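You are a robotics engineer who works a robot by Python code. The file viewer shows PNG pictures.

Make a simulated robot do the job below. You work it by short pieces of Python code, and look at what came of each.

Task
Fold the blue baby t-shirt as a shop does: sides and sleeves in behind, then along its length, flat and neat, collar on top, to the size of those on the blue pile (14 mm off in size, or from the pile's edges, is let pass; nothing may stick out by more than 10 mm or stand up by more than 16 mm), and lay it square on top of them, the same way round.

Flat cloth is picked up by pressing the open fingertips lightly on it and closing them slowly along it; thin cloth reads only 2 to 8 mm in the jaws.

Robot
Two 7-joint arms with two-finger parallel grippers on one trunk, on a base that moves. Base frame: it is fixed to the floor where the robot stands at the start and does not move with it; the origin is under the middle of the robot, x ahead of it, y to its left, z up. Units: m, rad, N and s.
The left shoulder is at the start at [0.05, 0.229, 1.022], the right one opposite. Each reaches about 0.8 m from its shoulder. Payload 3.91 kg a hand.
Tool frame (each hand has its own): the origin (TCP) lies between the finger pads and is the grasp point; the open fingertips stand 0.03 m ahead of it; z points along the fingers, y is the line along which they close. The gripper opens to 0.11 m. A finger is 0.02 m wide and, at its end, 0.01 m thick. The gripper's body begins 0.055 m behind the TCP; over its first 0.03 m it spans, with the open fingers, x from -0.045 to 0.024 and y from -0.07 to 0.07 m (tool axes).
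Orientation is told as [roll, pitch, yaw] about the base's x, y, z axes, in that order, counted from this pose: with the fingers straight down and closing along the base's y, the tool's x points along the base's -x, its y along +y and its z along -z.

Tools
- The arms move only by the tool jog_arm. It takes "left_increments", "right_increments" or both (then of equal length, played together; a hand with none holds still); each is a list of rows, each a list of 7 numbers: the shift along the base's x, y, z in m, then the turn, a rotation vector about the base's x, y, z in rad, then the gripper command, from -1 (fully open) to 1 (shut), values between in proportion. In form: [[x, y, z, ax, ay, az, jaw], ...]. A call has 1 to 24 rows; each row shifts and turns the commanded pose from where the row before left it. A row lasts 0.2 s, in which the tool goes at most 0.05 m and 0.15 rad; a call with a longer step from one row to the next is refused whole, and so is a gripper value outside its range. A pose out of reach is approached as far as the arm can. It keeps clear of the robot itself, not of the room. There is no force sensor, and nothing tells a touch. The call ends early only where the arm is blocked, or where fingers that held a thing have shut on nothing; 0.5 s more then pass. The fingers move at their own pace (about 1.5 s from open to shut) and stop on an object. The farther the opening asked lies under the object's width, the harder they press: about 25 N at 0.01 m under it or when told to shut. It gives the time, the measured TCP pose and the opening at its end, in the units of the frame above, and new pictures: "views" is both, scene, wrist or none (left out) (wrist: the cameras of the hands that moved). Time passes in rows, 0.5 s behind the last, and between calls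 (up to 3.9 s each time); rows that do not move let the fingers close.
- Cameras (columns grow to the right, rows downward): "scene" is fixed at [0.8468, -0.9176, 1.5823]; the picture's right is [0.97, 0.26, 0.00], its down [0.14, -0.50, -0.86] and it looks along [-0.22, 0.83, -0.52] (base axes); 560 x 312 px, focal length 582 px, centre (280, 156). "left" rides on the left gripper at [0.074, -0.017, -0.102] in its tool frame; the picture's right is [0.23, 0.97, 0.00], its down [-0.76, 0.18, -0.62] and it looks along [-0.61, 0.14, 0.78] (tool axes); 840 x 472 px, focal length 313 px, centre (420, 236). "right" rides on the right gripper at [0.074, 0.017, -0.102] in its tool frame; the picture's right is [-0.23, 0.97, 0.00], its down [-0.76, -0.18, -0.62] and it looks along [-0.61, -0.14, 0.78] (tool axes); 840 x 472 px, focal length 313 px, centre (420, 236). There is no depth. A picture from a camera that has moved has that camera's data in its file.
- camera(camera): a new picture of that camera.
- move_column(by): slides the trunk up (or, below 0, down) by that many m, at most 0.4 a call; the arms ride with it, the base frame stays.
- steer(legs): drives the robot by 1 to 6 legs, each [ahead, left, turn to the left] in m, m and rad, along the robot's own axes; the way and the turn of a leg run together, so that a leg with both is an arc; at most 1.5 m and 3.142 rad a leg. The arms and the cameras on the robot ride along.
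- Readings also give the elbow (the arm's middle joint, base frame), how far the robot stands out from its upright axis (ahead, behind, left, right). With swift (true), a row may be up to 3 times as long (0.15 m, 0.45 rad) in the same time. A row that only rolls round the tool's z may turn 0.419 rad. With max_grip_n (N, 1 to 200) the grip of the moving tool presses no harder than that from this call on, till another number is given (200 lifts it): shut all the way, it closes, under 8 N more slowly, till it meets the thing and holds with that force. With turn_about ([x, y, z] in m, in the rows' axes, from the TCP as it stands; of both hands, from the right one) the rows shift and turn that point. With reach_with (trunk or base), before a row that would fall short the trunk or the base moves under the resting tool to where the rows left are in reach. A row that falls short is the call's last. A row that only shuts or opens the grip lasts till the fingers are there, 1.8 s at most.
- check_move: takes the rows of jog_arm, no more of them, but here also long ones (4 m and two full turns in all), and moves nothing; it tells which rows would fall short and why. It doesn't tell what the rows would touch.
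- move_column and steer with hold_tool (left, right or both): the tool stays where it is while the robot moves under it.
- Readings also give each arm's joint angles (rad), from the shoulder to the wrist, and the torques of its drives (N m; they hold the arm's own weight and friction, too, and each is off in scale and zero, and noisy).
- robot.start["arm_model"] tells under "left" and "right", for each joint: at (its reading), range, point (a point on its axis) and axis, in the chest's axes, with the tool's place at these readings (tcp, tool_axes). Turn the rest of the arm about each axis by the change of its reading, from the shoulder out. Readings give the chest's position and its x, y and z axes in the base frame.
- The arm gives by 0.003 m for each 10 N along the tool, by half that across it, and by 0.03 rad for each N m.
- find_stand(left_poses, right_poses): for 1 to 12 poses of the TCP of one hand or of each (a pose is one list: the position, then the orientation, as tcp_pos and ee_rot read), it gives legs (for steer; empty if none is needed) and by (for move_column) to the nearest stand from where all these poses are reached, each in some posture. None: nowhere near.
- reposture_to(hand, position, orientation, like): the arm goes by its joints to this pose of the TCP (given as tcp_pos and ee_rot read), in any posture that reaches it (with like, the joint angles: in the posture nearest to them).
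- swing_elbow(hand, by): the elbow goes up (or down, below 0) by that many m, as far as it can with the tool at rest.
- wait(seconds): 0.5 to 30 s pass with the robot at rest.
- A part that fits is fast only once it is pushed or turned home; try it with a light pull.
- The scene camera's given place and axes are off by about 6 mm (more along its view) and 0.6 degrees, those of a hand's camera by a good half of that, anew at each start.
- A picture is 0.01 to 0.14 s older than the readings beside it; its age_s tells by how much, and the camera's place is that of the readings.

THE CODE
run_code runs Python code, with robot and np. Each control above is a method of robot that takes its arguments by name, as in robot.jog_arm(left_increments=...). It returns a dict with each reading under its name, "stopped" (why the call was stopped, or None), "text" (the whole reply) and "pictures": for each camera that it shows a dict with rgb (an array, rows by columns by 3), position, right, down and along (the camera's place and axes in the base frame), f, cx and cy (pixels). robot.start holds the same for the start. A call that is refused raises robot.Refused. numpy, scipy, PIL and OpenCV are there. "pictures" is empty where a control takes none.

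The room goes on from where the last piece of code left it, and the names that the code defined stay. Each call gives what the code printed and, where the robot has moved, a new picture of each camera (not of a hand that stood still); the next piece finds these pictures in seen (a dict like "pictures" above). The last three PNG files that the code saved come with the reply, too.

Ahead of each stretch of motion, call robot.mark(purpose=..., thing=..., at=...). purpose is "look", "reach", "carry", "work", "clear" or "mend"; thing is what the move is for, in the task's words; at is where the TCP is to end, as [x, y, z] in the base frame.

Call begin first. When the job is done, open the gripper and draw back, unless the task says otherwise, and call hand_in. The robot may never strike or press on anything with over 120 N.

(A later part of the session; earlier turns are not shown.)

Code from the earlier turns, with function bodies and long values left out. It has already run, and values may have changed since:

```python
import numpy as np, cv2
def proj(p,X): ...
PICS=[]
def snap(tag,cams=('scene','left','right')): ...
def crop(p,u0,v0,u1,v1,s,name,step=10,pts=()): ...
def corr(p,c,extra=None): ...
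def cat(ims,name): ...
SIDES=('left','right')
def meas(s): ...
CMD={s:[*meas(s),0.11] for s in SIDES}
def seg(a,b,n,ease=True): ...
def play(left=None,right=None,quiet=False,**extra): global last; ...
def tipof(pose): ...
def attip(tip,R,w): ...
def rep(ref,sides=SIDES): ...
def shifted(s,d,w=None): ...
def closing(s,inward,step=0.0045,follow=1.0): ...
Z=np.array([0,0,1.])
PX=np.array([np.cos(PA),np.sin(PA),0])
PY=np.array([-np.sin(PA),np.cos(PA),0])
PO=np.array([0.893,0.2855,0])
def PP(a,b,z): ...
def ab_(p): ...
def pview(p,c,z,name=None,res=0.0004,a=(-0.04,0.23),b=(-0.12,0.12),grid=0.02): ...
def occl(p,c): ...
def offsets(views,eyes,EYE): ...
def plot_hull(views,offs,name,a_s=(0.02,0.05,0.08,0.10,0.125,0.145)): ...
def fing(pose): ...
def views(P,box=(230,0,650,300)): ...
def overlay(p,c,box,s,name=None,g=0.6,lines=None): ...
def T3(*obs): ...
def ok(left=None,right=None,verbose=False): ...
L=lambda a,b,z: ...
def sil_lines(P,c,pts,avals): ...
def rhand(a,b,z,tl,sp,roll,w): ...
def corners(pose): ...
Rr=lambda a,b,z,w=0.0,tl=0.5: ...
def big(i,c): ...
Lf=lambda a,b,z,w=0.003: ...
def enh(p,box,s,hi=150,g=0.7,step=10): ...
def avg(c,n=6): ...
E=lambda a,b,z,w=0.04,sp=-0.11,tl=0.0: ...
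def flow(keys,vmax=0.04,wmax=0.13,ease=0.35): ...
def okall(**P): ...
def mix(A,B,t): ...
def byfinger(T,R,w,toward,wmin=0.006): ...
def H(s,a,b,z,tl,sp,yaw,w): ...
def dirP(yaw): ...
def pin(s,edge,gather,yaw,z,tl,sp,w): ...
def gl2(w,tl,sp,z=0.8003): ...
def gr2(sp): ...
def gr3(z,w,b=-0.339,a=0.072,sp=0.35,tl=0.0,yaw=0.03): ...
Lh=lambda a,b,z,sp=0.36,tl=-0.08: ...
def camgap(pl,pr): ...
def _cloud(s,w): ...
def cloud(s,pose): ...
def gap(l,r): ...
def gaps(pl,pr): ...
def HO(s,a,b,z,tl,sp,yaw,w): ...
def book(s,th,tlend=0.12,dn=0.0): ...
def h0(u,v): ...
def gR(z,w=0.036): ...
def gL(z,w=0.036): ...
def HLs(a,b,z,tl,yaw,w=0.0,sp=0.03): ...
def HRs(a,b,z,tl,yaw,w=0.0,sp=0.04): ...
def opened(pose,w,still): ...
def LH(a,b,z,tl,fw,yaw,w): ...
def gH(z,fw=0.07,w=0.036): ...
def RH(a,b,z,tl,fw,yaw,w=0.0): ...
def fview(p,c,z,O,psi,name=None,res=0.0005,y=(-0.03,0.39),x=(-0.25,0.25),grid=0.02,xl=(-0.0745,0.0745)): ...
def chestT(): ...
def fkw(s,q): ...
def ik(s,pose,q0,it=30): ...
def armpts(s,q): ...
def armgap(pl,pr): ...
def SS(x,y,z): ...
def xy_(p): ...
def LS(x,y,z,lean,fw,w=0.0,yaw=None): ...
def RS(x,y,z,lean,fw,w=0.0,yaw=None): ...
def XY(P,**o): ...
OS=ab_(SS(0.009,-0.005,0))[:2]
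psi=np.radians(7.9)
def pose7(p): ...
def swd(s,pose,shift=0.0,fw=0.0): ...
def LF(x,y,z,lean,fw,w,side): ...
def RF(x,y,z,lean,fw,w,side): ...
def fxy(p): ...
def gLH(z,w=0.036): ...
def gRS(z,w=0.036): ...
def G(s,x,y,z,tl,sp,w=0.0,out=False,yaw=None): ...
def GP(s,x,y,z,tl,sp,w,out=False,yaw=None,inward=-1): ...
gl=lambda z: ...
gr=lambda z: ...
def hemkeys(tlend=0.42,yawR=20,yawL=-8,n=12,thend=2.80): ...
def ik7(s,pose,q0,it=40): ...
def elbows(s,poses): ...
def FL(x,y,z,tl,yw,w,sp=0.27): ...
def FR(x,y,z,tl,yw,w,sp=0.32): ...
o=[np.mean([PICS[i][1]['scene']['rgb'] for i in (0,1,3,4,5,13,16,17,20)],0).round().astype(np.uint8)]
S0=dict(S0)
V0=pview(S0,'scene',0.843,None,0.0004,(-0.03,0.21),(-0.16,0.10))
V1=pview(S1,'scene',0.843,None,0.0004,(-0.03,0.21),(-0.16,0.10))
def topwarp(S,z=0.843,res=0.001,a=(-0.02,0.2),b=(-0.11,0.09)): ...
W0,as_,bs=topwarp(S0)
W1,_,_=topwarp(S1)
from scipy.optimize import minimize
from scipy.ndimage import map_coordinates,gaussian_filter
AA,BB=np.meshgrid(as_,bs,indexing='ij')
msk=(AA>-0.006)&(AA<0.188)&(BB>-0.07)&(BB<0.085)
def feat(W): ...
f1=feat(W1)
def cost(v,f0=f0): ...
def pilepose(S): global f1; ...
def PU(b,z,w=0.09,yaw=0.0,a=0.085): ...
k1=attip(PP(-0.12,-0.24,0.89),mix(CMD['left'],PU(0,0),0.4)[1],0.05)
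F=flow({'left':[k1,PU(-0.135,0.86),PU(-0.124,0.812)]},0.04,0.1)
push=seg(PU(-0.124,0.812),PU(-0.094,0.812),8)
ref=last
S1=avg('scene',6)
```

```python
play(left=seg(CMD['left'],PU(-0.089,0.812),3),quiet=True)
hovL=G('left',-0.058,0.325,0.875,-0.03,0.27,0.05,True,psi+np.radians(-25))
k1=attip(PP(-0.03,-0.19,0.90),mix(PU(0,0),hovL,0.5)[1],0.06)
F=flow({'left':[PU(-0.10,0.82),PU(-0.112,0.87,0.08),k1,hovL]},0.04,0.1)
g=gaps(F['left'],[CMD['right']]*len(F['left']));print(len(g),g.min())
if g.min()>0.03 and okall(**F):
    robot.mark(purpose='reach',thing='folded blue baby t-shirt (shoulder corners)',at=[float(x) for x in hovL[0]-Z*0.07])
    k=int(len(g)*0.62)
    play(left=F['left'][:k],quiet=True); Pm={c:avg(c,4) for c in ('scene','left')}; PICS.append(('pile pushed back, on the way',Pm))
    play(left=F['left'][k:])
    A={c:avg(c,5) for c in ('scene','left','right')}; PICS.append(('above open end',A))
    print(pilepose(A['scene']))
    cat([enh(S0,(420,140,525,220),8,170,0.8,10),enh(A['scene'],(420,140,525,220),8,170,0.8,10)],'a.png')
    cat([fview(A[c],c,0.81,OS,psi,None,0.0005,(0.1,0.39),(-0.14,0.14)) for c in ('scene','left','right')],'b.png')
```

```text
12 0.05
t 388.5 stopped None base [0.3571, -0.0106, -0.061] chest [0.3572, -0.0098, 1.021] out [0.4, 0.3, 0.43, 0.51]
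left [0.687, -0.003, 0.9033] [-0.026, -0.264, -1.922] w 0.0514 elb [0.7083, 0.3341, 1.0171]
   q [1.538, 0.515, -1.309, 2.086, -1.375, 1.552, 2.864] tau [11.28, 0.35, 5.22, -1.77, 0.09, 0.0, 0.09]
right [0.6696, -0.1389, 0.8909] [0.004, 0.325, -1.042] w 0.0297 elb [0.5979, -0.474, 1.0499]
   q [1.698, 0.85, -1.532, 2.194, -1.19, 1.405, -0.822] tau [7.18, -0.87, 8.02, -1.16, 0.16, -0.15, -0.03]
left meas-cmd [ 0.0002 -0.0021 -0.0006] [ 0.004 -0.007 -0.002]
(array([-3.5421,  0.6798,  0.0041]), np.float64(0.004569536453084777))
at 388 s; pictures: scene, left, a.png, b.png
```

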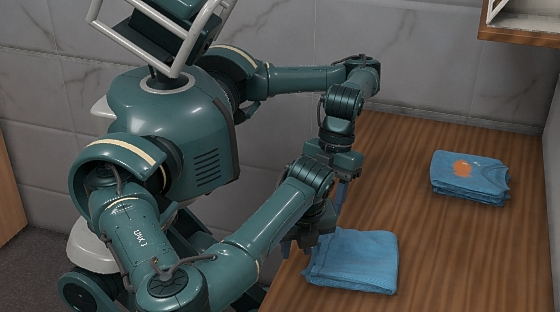

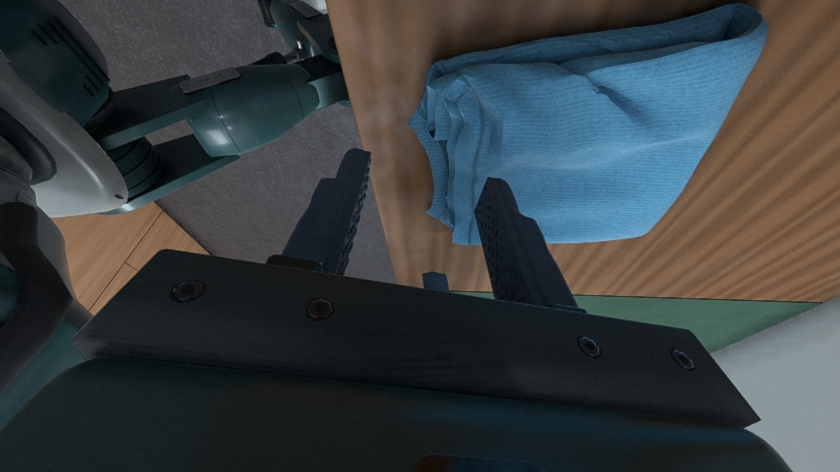

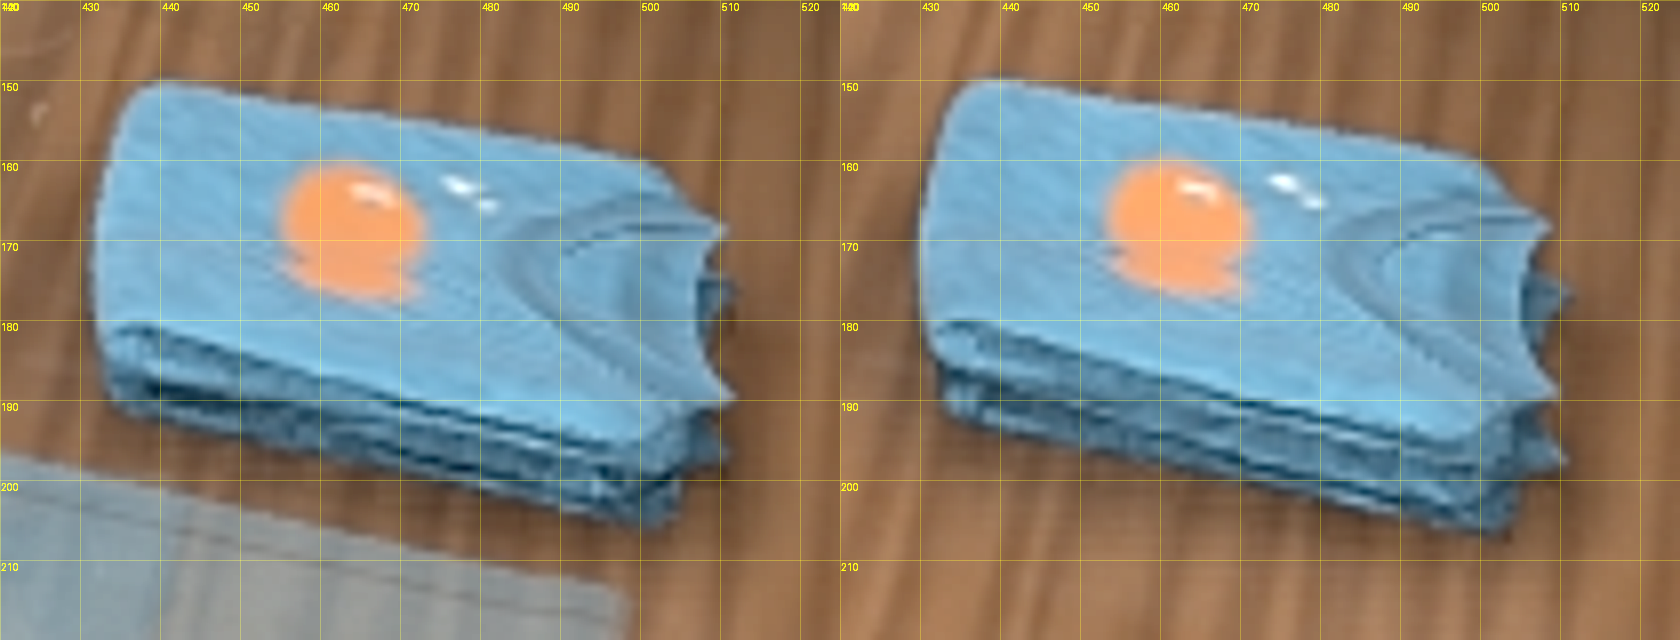

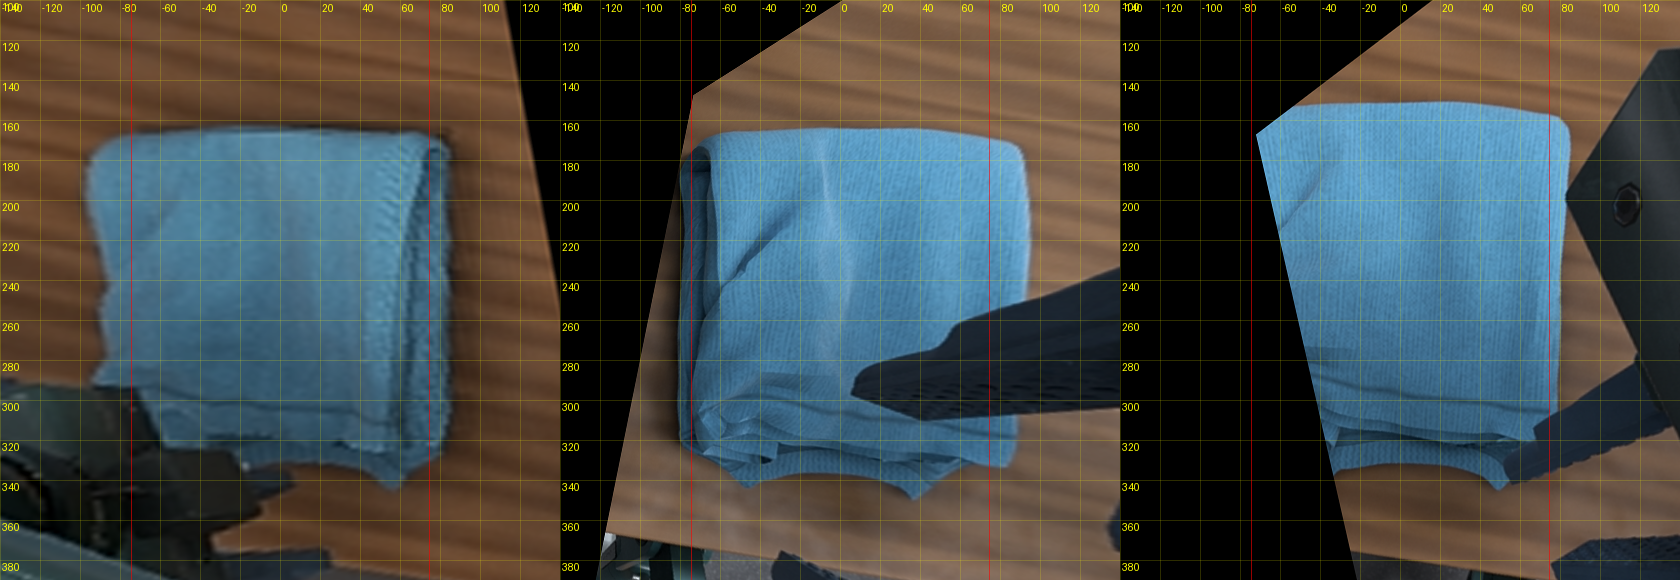

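```python
al0=np.radians(30)
cl=lambda z,w=0.046: GP('left',-0.0565,0.2927,z,-0.11,0.27,w,True,psi-al0,+1)
cr=lambda z,w=0.046: GP('right',0.0545,0.2927,z,-0.11,0.29,w,False,psi+al0,+1)
print(fxy(cl(0.806)),fxy(cr(0.808)),gap(cl(0.806),cr(0.808)),gap(cl(0.806,0.008),cr(0.808,0.008)))
print(xy_(tipof(cl(0.806,0.008))),xy_(tipof(cr(0.808,0.008))))
def pair(a,b,z,yaw,half,aL,aR,sL,sR,tL,tR,w=0.0):
    """both tips about centre (a,b); aL/aR: yaw of each hand against the bundle"""
    n=dirP(yaw+np.pi/2); c=PP(a,b,z)
    l=attip(c+n*half-Z*0.002,HO('left',0,0,0,tL,sL,yaw+aL,w)[1],w)
    r=attip(c-n*half,H('right',0,0,0,tR,sR,yaw+aR,w)[1],w)
    return l,r
def shelfgap(s,pose):
    C=cloud(s,pose); d=np.maximum(np.c_[0.925-C[:,0],0.13-C[:,1],1.217-C[:,2]],0); return np.linalg.norm(d,axis=1).min()
dg=np.radians
HALF=0.0605
def onS(y,z,*r): 
    c=ab_(SS(-0.001,y,0)); return pair(c[0],c[1],z,psi,HALF,*r)
LIFT=[onS(0.300,0.83,dg(-28),dg(28),0.28,0.31,-0.1,-0.1),onS(0.278,0.875,dg(-20),dg(20),0.34,0.42,-0.08,-0.08),onS(0.235,0.92,dg(-10),dg(10),0.42,0.54,-0.04,-0.04),onS(0.19,0.962,dg(-3),dg(3),0.45,0.62,0,0)]
CARRY=[pair(-0.045,-0.2,0.968,psi/2,HALF,0,0,0.45,0.65,0.0,0.0),pair(-0.04,-0.001,0.965,0,HALF,0,0,0.45,0.68,0.03,0.05)]
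LAY=[pair(-0.012,-0.001,0.960,0,HALF,dg(3),dg(-2),0.45,0.68,0.08,0.1),pair(0.025,-0.001,0.950,0,HALF,dg(8),dg(-5),0.44,0.68,0.17,0.2),pair(0.055,-0.001,0.933,0,HALF,dg(13),dg(-8),0.42,0.68,0.17,0.27),pair(0.08,-0.001,0.912,0,HALF,dg(18),dg(-10),0.4,0.68,0.12,0.33)]
K=LIFT+CARRY+LAY
KL=[k[0] for k in K];KR=[k[1] for k in K]
print('gaps',gaps(KL,KR)); print('shelf',np.round([shelfgap('left',p) for p in KL],3),np.round([shelfgap('right',p) for p in KR],3))
print('swd',np.round([swd('left',p) for p in KL],3),np.round([swd('right',p) for p in KR],3))
print(elbows('left',[cl(0.806)]+KL)); print(armgap([cl(0.806)]+KL,[cr(0.808)]+KR))
print(ok(left=[cl(0.804)]+KL,right=[cr(0.806)]+KR))
```

```text
[array([-0.0843,  0.3409,  0.8121]), array([-0.0565,  0.2927,  0.806 ])] [array([0.0823, 0.3409, 0.8141]), array([0.0545, 0.2927, 0.808 ])] 0.04101868057589626 0.023171041728625306
[-0.061   0.3004  0.807 ] [0.059  0.3004 0.809 ]
gaps [0.031 0.065 0.096 0.101 0.102 0.103 0.101 0.099 0.097 0.095]
shelf [0.165 0.123 0.084 0.061 0.041 0.019 0.011 0.009 0.    0.008] [0.308 0.314 0.285 0.265 0.147 0.076 0.07  0.07  0.075 0.085]
swd [0.372 0.38  0.401 0.432 0.439 0.511 0.519 0.523 0.536 0.556] [0.385 0.404 0.434 0.466 0.482 0.562 0.572 0.582 0.59  0.598]
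[[-0.195  0.047  0.98   2.67   2.024]
 [-0.191  0.041  0.989  2.672  1.962]
 [-0.196  0.053  1.006  2.754  1.93 ]
 [-0.201  0.063  1.021  2.817  1.843]
 [-0.198  0.057  1.041  2.835  1.702]
 [-0.259  0.133  1.031  2.513  1.671]
 [-0.315  0.174  1.028  1.893  1.296]
 [-0.304  0.168  1.027  1.886  1.241]
 [-0.297  0.163  1.024  1.906  1.218]
 [-0.279  0.15   1.022  1.948  1.134]
 [-0.257  0.131  1.021  1.984  0.991]]
(array([0.172, 0.159, 0.179, 0.202, 0.212, 0.215, 0.217, 0.216, 0.212, 0.207, 0.204]), array([ 1.53,  0.89, -1.13,  0.99, -1.5 ,  1.63,  1.98]), array([ 1.71, -0.39, -1.65,  0.55, -1.33,  0.87, -0.6 ]))
True
at 388 s; pictures: scene
```

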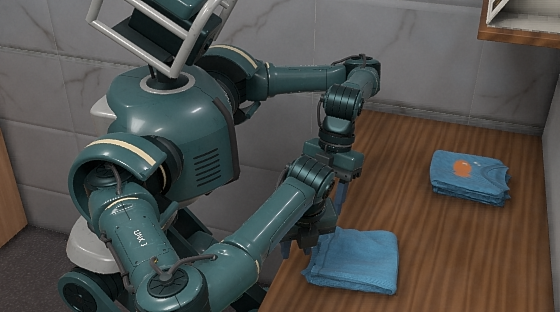

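```python
cl=lambda z,w=0.046: GP('left',-0.0565,0.2927,z,0.10,0.27,w,True,psi-al0,+1)
cr=lambda z,w=0.046: GP('right',0.0545,0.2927,z,0.10,0.29,w,False,psi+al0,+1)
print(fxy(cl(0.806)),fxy(cr(0.808)),gap(cl(0.806),cr(0.808)),gap(cl(0.806,0.008),cr(0.808,0.008)))
LIFT=[onS(0.300,0.83,dg(-28),dg(28),0.28,0.31,0.08,0.08),onS(0.278,0.875,dg(-20),dg(20),0.34,0.42,0.03,0.03),onS(0.235,0.92,dg(-10),dg(10),0.42,0.54,0,0),onS(0.19,0.962,dg(-3),dg(3),0.45,0.62,0,0)]
CARRY=[pair(-0.045,-0.2,0.968,psi/2,HALF,0,0,0.47,0.65,0.06,0.06),pair(-0.04,-0.001,0.962,0,HALF,0,0,0.5,0.68,0.14,0.14)]
LAY=[pair(-0.012,-0.001,0.955,0,HALF,dg(3),dg(-2),0.5,0.68,0.22,0.2),pair(0.025,-0.001,0.943,0,HALF,dg(8),dg(-5),0.48,0.68,0.27,0.25),pair(0.055,-0.001,0.926,0,HALF,dg(13),dg(-8),0.46,0.68,0.27,0.29),pair(0.08,-0.001,0.907,0,HALF,dg(18),dg(-10),0.44,0.68,0.22,0.33)]
K=LIFT+CARRY+LAY
KL=[k[0] for k in K];KR=[k[1] for k in K]
print('gaps',gaps(KL,KR)); print('shelf',np.round([shelfgap('left',p) for p in KL],3))
print('swd',np.round([swd('left',p) for p in KL],3),np.round([swd('right',p) for p in KR],3))
print(elbows('left',[cl(0.806)]+KL))
print(ok(left=[cl(0.804)]+KL,right=[cr(0.806)]+KR))
```

```text
[array([-0.0844,  0.341 ,  0.8004]), array([-0.0565,  0.2927,  0.806 ])] [array([0.0824, 0.341 , 0.8024]), array([0.0545, 0.2927, 0.808 ])] 0.059889682326123836 0.04144381498439196
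gaps [0.046 0.072 0.096 0.101 0.103 0.103 0.101 0.099 0.097 0.095]
shelf [0.19  0.143 0.094 0.061 0.055 0.046 0.047 0.038 0.025 0.02 ]
swd [0.335 0.358 0.393 0.432 0.427 0.496 0.498 0.506 0.517 0.536] [0.351 0.384 0.427 0.466 0.472 0.549 0.558 0.574 0.587 0.598]
[[-0.208  0.068  0.977  2.728  2.197]
 [-0.2    0.059  0.99   2.722  2.114]
 [-0.201  0.062  1.007  2.781  2.021]
 [-0.203  0.066  1.021  2.825  1.875]
 [-0.198  0.057  1.041  2.835  1.702]
 [-0.267  0.14   1.028  2.503  1.725]
 [-0.337  0.185  1.02   1.848  1.381]
 [-0.333  0.183  1.017  1.838  1.368]
 [-0.318  0.175  1.014  1.877  1.323]
 [-0.3    0.165  1.011  1.934  1.254]
 [-0.277  0.149  1.01   1.991  1.133]]
True
at 388 s; pictures: scene
```

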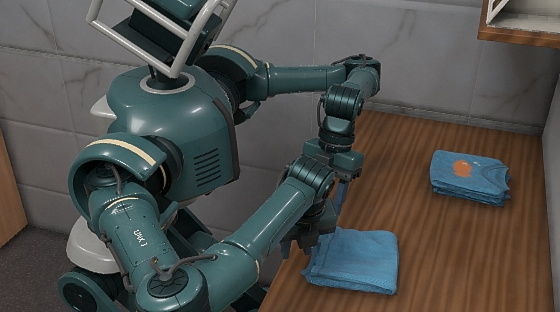

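```python
cl=lambda z,w=0.046: GP('left',-0.0565,0.2927,z,0.12,0.26,w,True,psi-al0,+1)
cr=lambda z,w=0.046: GP('right',0.0545,0.2927,z,0.12,0.27,w,False,psi+al0,+1)
F=flow({'left':[cl(0.85),cl(0.836)],'right':[cr(0.853),cr(0.839)]},0.016,0.05)
F['left']+=seg(cl(0.836),cl(0.808),6);F['right']+=seg(cr(0.839),cr(0.811),6)
g=gaps(F['left'],F['right']);print(g)
if g.min()>0.025 and okall(left=F['left']+[cl(0.803)],right=F['right']+[cr(0.806)]):
    play(**F); ref=last; rep(ref)
    P=snap('on open end')
    cat([crop(P['left'],300,60,540,290,4,None,0),crop(P['right'],290,40,530,270,4,None,0)],'a.png')
```

```text
[0.052 0.055 0.059 0.059 0.059 0.059 0.059 0.059 0.059 0.059 0.059]
t 391.2 stopped None base [0.3571, -0.0106, -0.061] chest [0.357, -0.0098, 1.0211] out [0.42, 0.3, 0.46, 0.5]
left [0.6905, 0.0117, 0.8336] [0.129, -0.258, -2.052] w 0.0455 elb [0.6899, 0.3641, 0.978]
   q [1.393, 0.621, -1.408, 2.213, -1.669, 1.415, 2.742] tau [10.4, 0.45, 4.23, -0.15, -0.1, 0.0, 0.13]
right [0.7037, -0.1411, 0.8365] [0.126, 0.271, -0.927] w 0.0462 elb [0.6, -0.4731, 1.0222]
   q [1.576, 0.846, -1.588, 2.152, -1.419, 1.304, -0.976] tau [6.97, 0.49, 7.53, 0.34, 0.11, -0.19, 0.07]
left meas-cmd [-0.0001 -0.0017  0.0002] [-0.002 -0.004 -0.005]
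right meas-cmd [0.0004 0.0008 0.0001] [0.003 0.001 0.006]
left tip z cmd 0.8046 meas 0.8048 d [-0.0001 -0.0017  0.0002] Fz -0.0 [10.4, 0.45, 4.23, -0.15, -0.1, 0.0, 0.13] w 0.0455
right tip z cmd 0.8076 meas 0.8078 d [0.0004 0.0008 0.0001] Fz -0.0 [6.97, 0.49, 7.53, 0.34, 0.11, -0.19, 0.07] w 0.0462
at 392 s; pictures: scene, right, left, a.png
```

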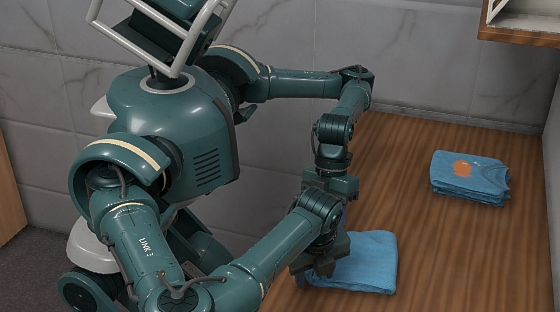

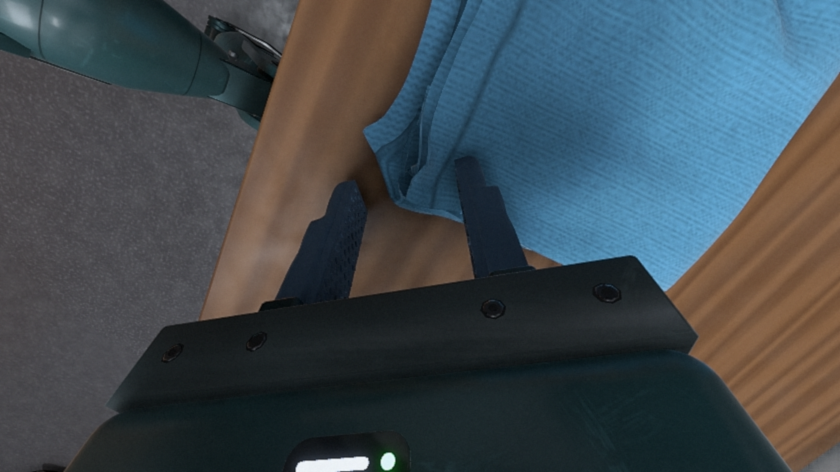

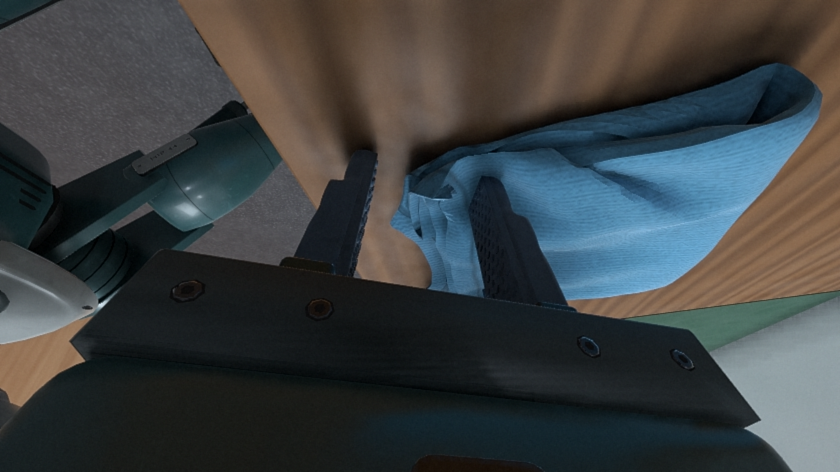

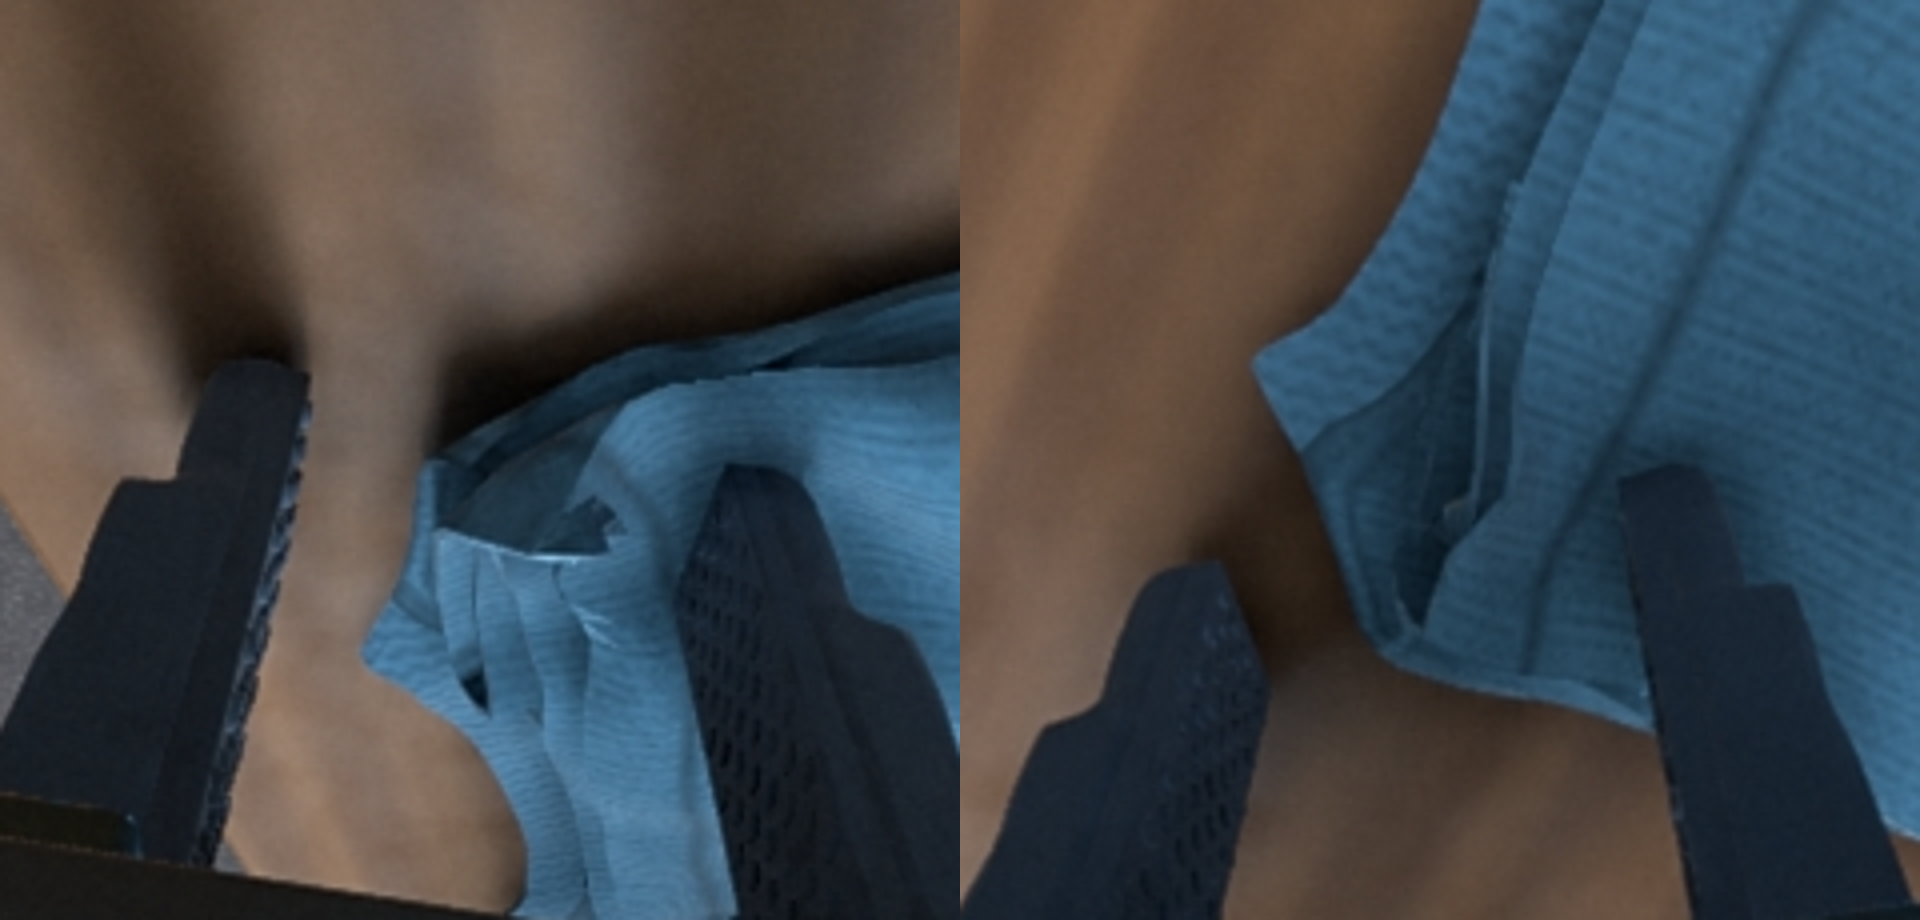

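```python
play([shifted('left',-Z*0.003)],[shifted('right',-Z*0.003)],quiet=True); rep(ref)
```

```text
left tip z cmd 0.8016 meas 0.8037 d [-0.0001 -0.0016  0.0021] Fz 3.9 [9.35, 0.36, 3.05, -0.67, 0.05, 0.25, 0.08] w 0.0451
right tip z cmd 0.8046 meas 0.8063 d [0.0003 0.0006 0.0016] Fz 5.1 [5.77, -0.05, 5.69, 0.11, 0.05, -0.06, -0.03] w 0.0462
at 392 s; pictures: scene
```

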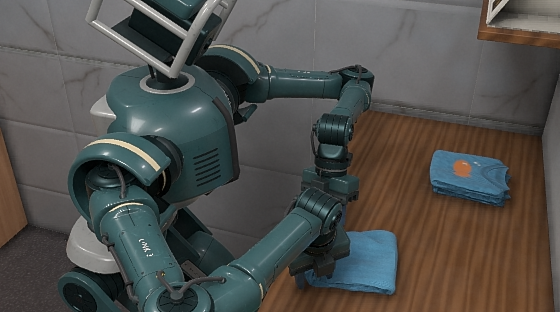

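```python
pl=closing('left',dirP(psi-al0),step=0.004);pr=closing('right',dirP(psi+al0),step=0.004)
n=max(len(pl),len(pr)); pl=pl+[pl[-1]]*(n-len(pl)); pr=pr+[pr[-1]]*(n-len(pr))
play(pl,pr,quiet=True); rep(ref)
P=snap('pinch open end')
cat([crop(P['left'],300,60,540,290,4,None,0),crop(P['right'],290,40,530,270,4,None,0)],'a.png')
for s in SIDES: print(s,xy_(tipof(meas(s))),xy_(tipof(CMD[s])))
```

```text
left tip z cmd 0.8016 meas 0.8047 d [-0.0011 -0.0019  0.0031] Fz 3.4 [9.95, 0.46, 3.06, -1.16, -0.27, 0.36, 0.11] w 0.0046
right tip z cmd 0.8046 meas 0.8078 d [-0.0012 -0.0003  0.0031] Fz 6.9 [5.84, -0.45, 4.97, -0.85, -0.26, -0.07, 0.05] w 0.007
left [-0.0584  0.3003  0.8047] [-0.0601  0.299   0.8016]
right [0.0582 0.3004 0.8078] [0.0581 0.299  0.8046]
at 403 s; pictures: scene, right, left, a.png
```

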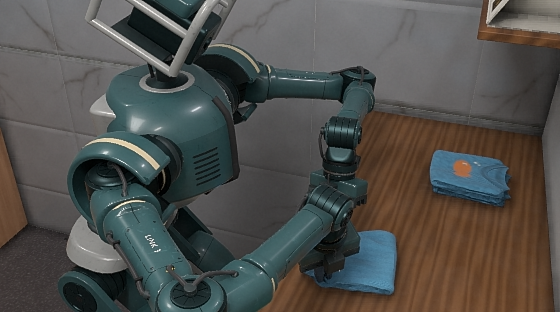

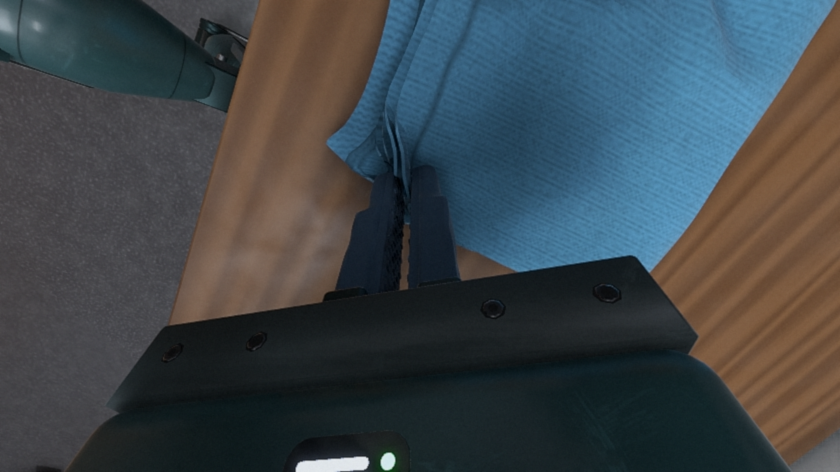

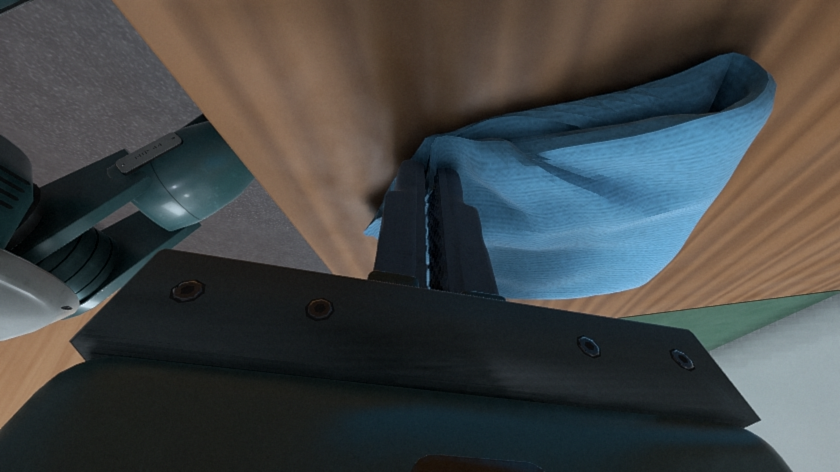

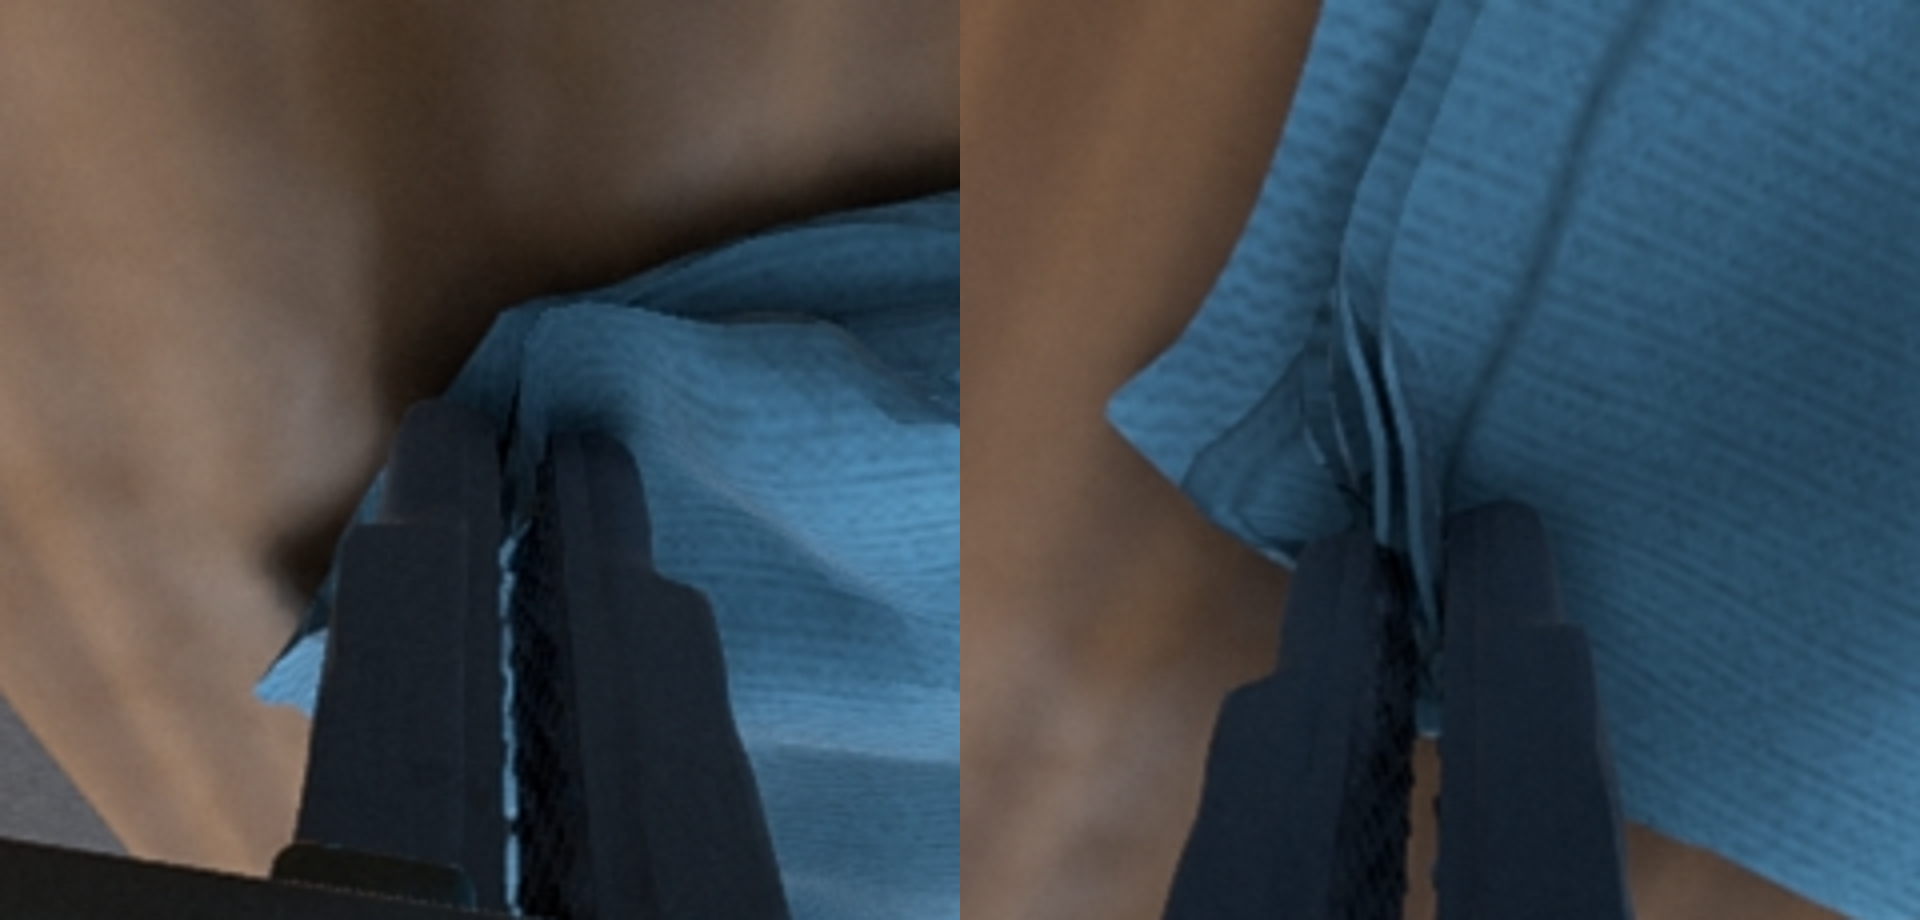

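```python
HALF=0.0595
LIFT=[onS(0.298,0.835,dg(-28),dg(28),0.28,0.31,0.09,0.09),onS(0.278,0.875,dg(-20),dg(20),0.34,0.42,0.03,0.03),onS(0.235,0.92,dg(-10),dg(10),0.42,0.54,0,0),onS(0.19,0.962,dg(-3),dg(3),0.45,0.62,0,0)]
robot.mark(purpose='carry',thing='folded blue baby t-shirt (onto the blue pile)',at=[float(x) for x in PP(0.11,-0.06,0.91)])
F=flow({'left':[LIFT[0][0]],'right':[LIFT[0][1]]},0.009,0.05)
if okall(**F):
    play(**F,quiet=True); print(last['left_width'],last['right_width'])
    P=snap('open end lifted')
    cat([crop(P['left'],300,40,560,290,4,None,0),crop(P['right'],270,20,530,270,4,None,0)],'a.png')
    crop(P['scene'],290,215,410,305,10,'c.png',10)
```

```text
0.0042 0.0032
at 405 s; pictures: scene, right, left, c.png
```

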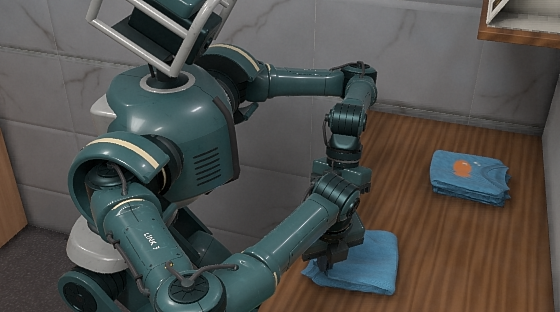

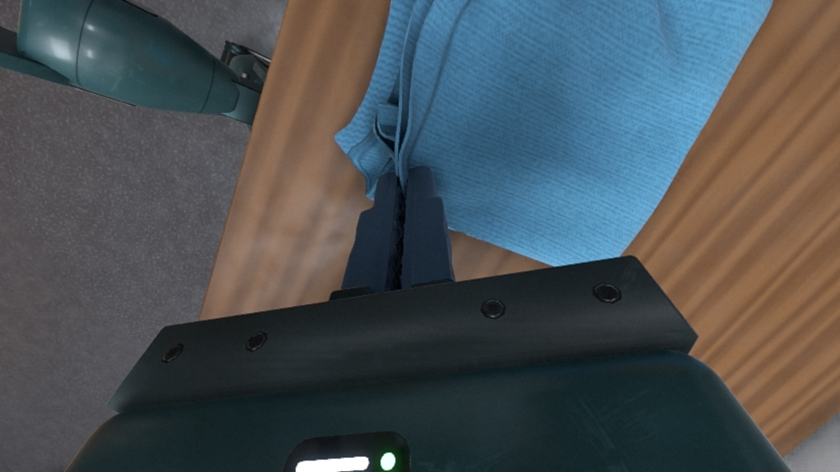

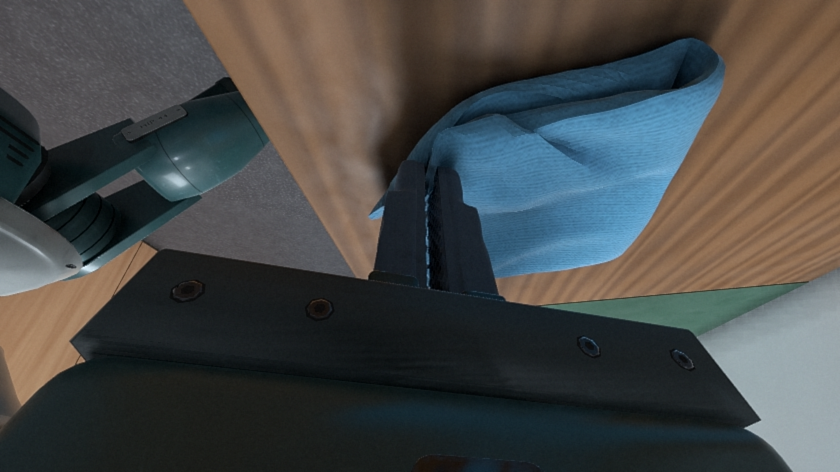

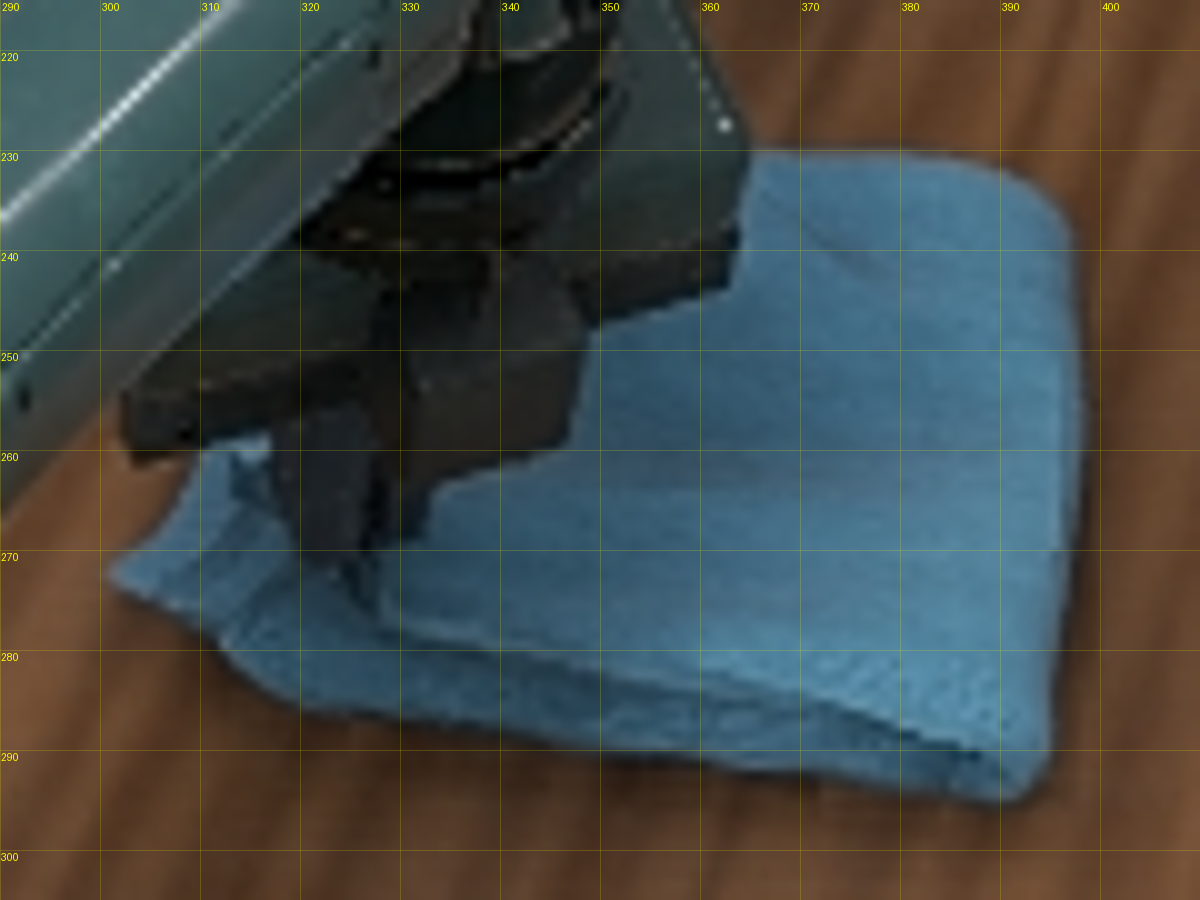

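```python
A={c:avg(c,4) for c in ('scene','left','right')}; PICS.append(('open end lifted avg',A))
cat([enh(A['left'],(350,80,520,240),6,170,0.7,0),enh(A['right'],(320,70,470,230),6,170,0.7,0)],'a.png')
Pp=PICS[-3][1]
cat([enh(Pp['left'],(350,90,520,250),6,170,0.7,0),enh(Pp['right'],(320,80,470,240),6,170,0.7,0)],'b.png')
print(PICS[-3][0])
```

```text
pinch open end
at 405 s; pictures: a.png, b.png
```

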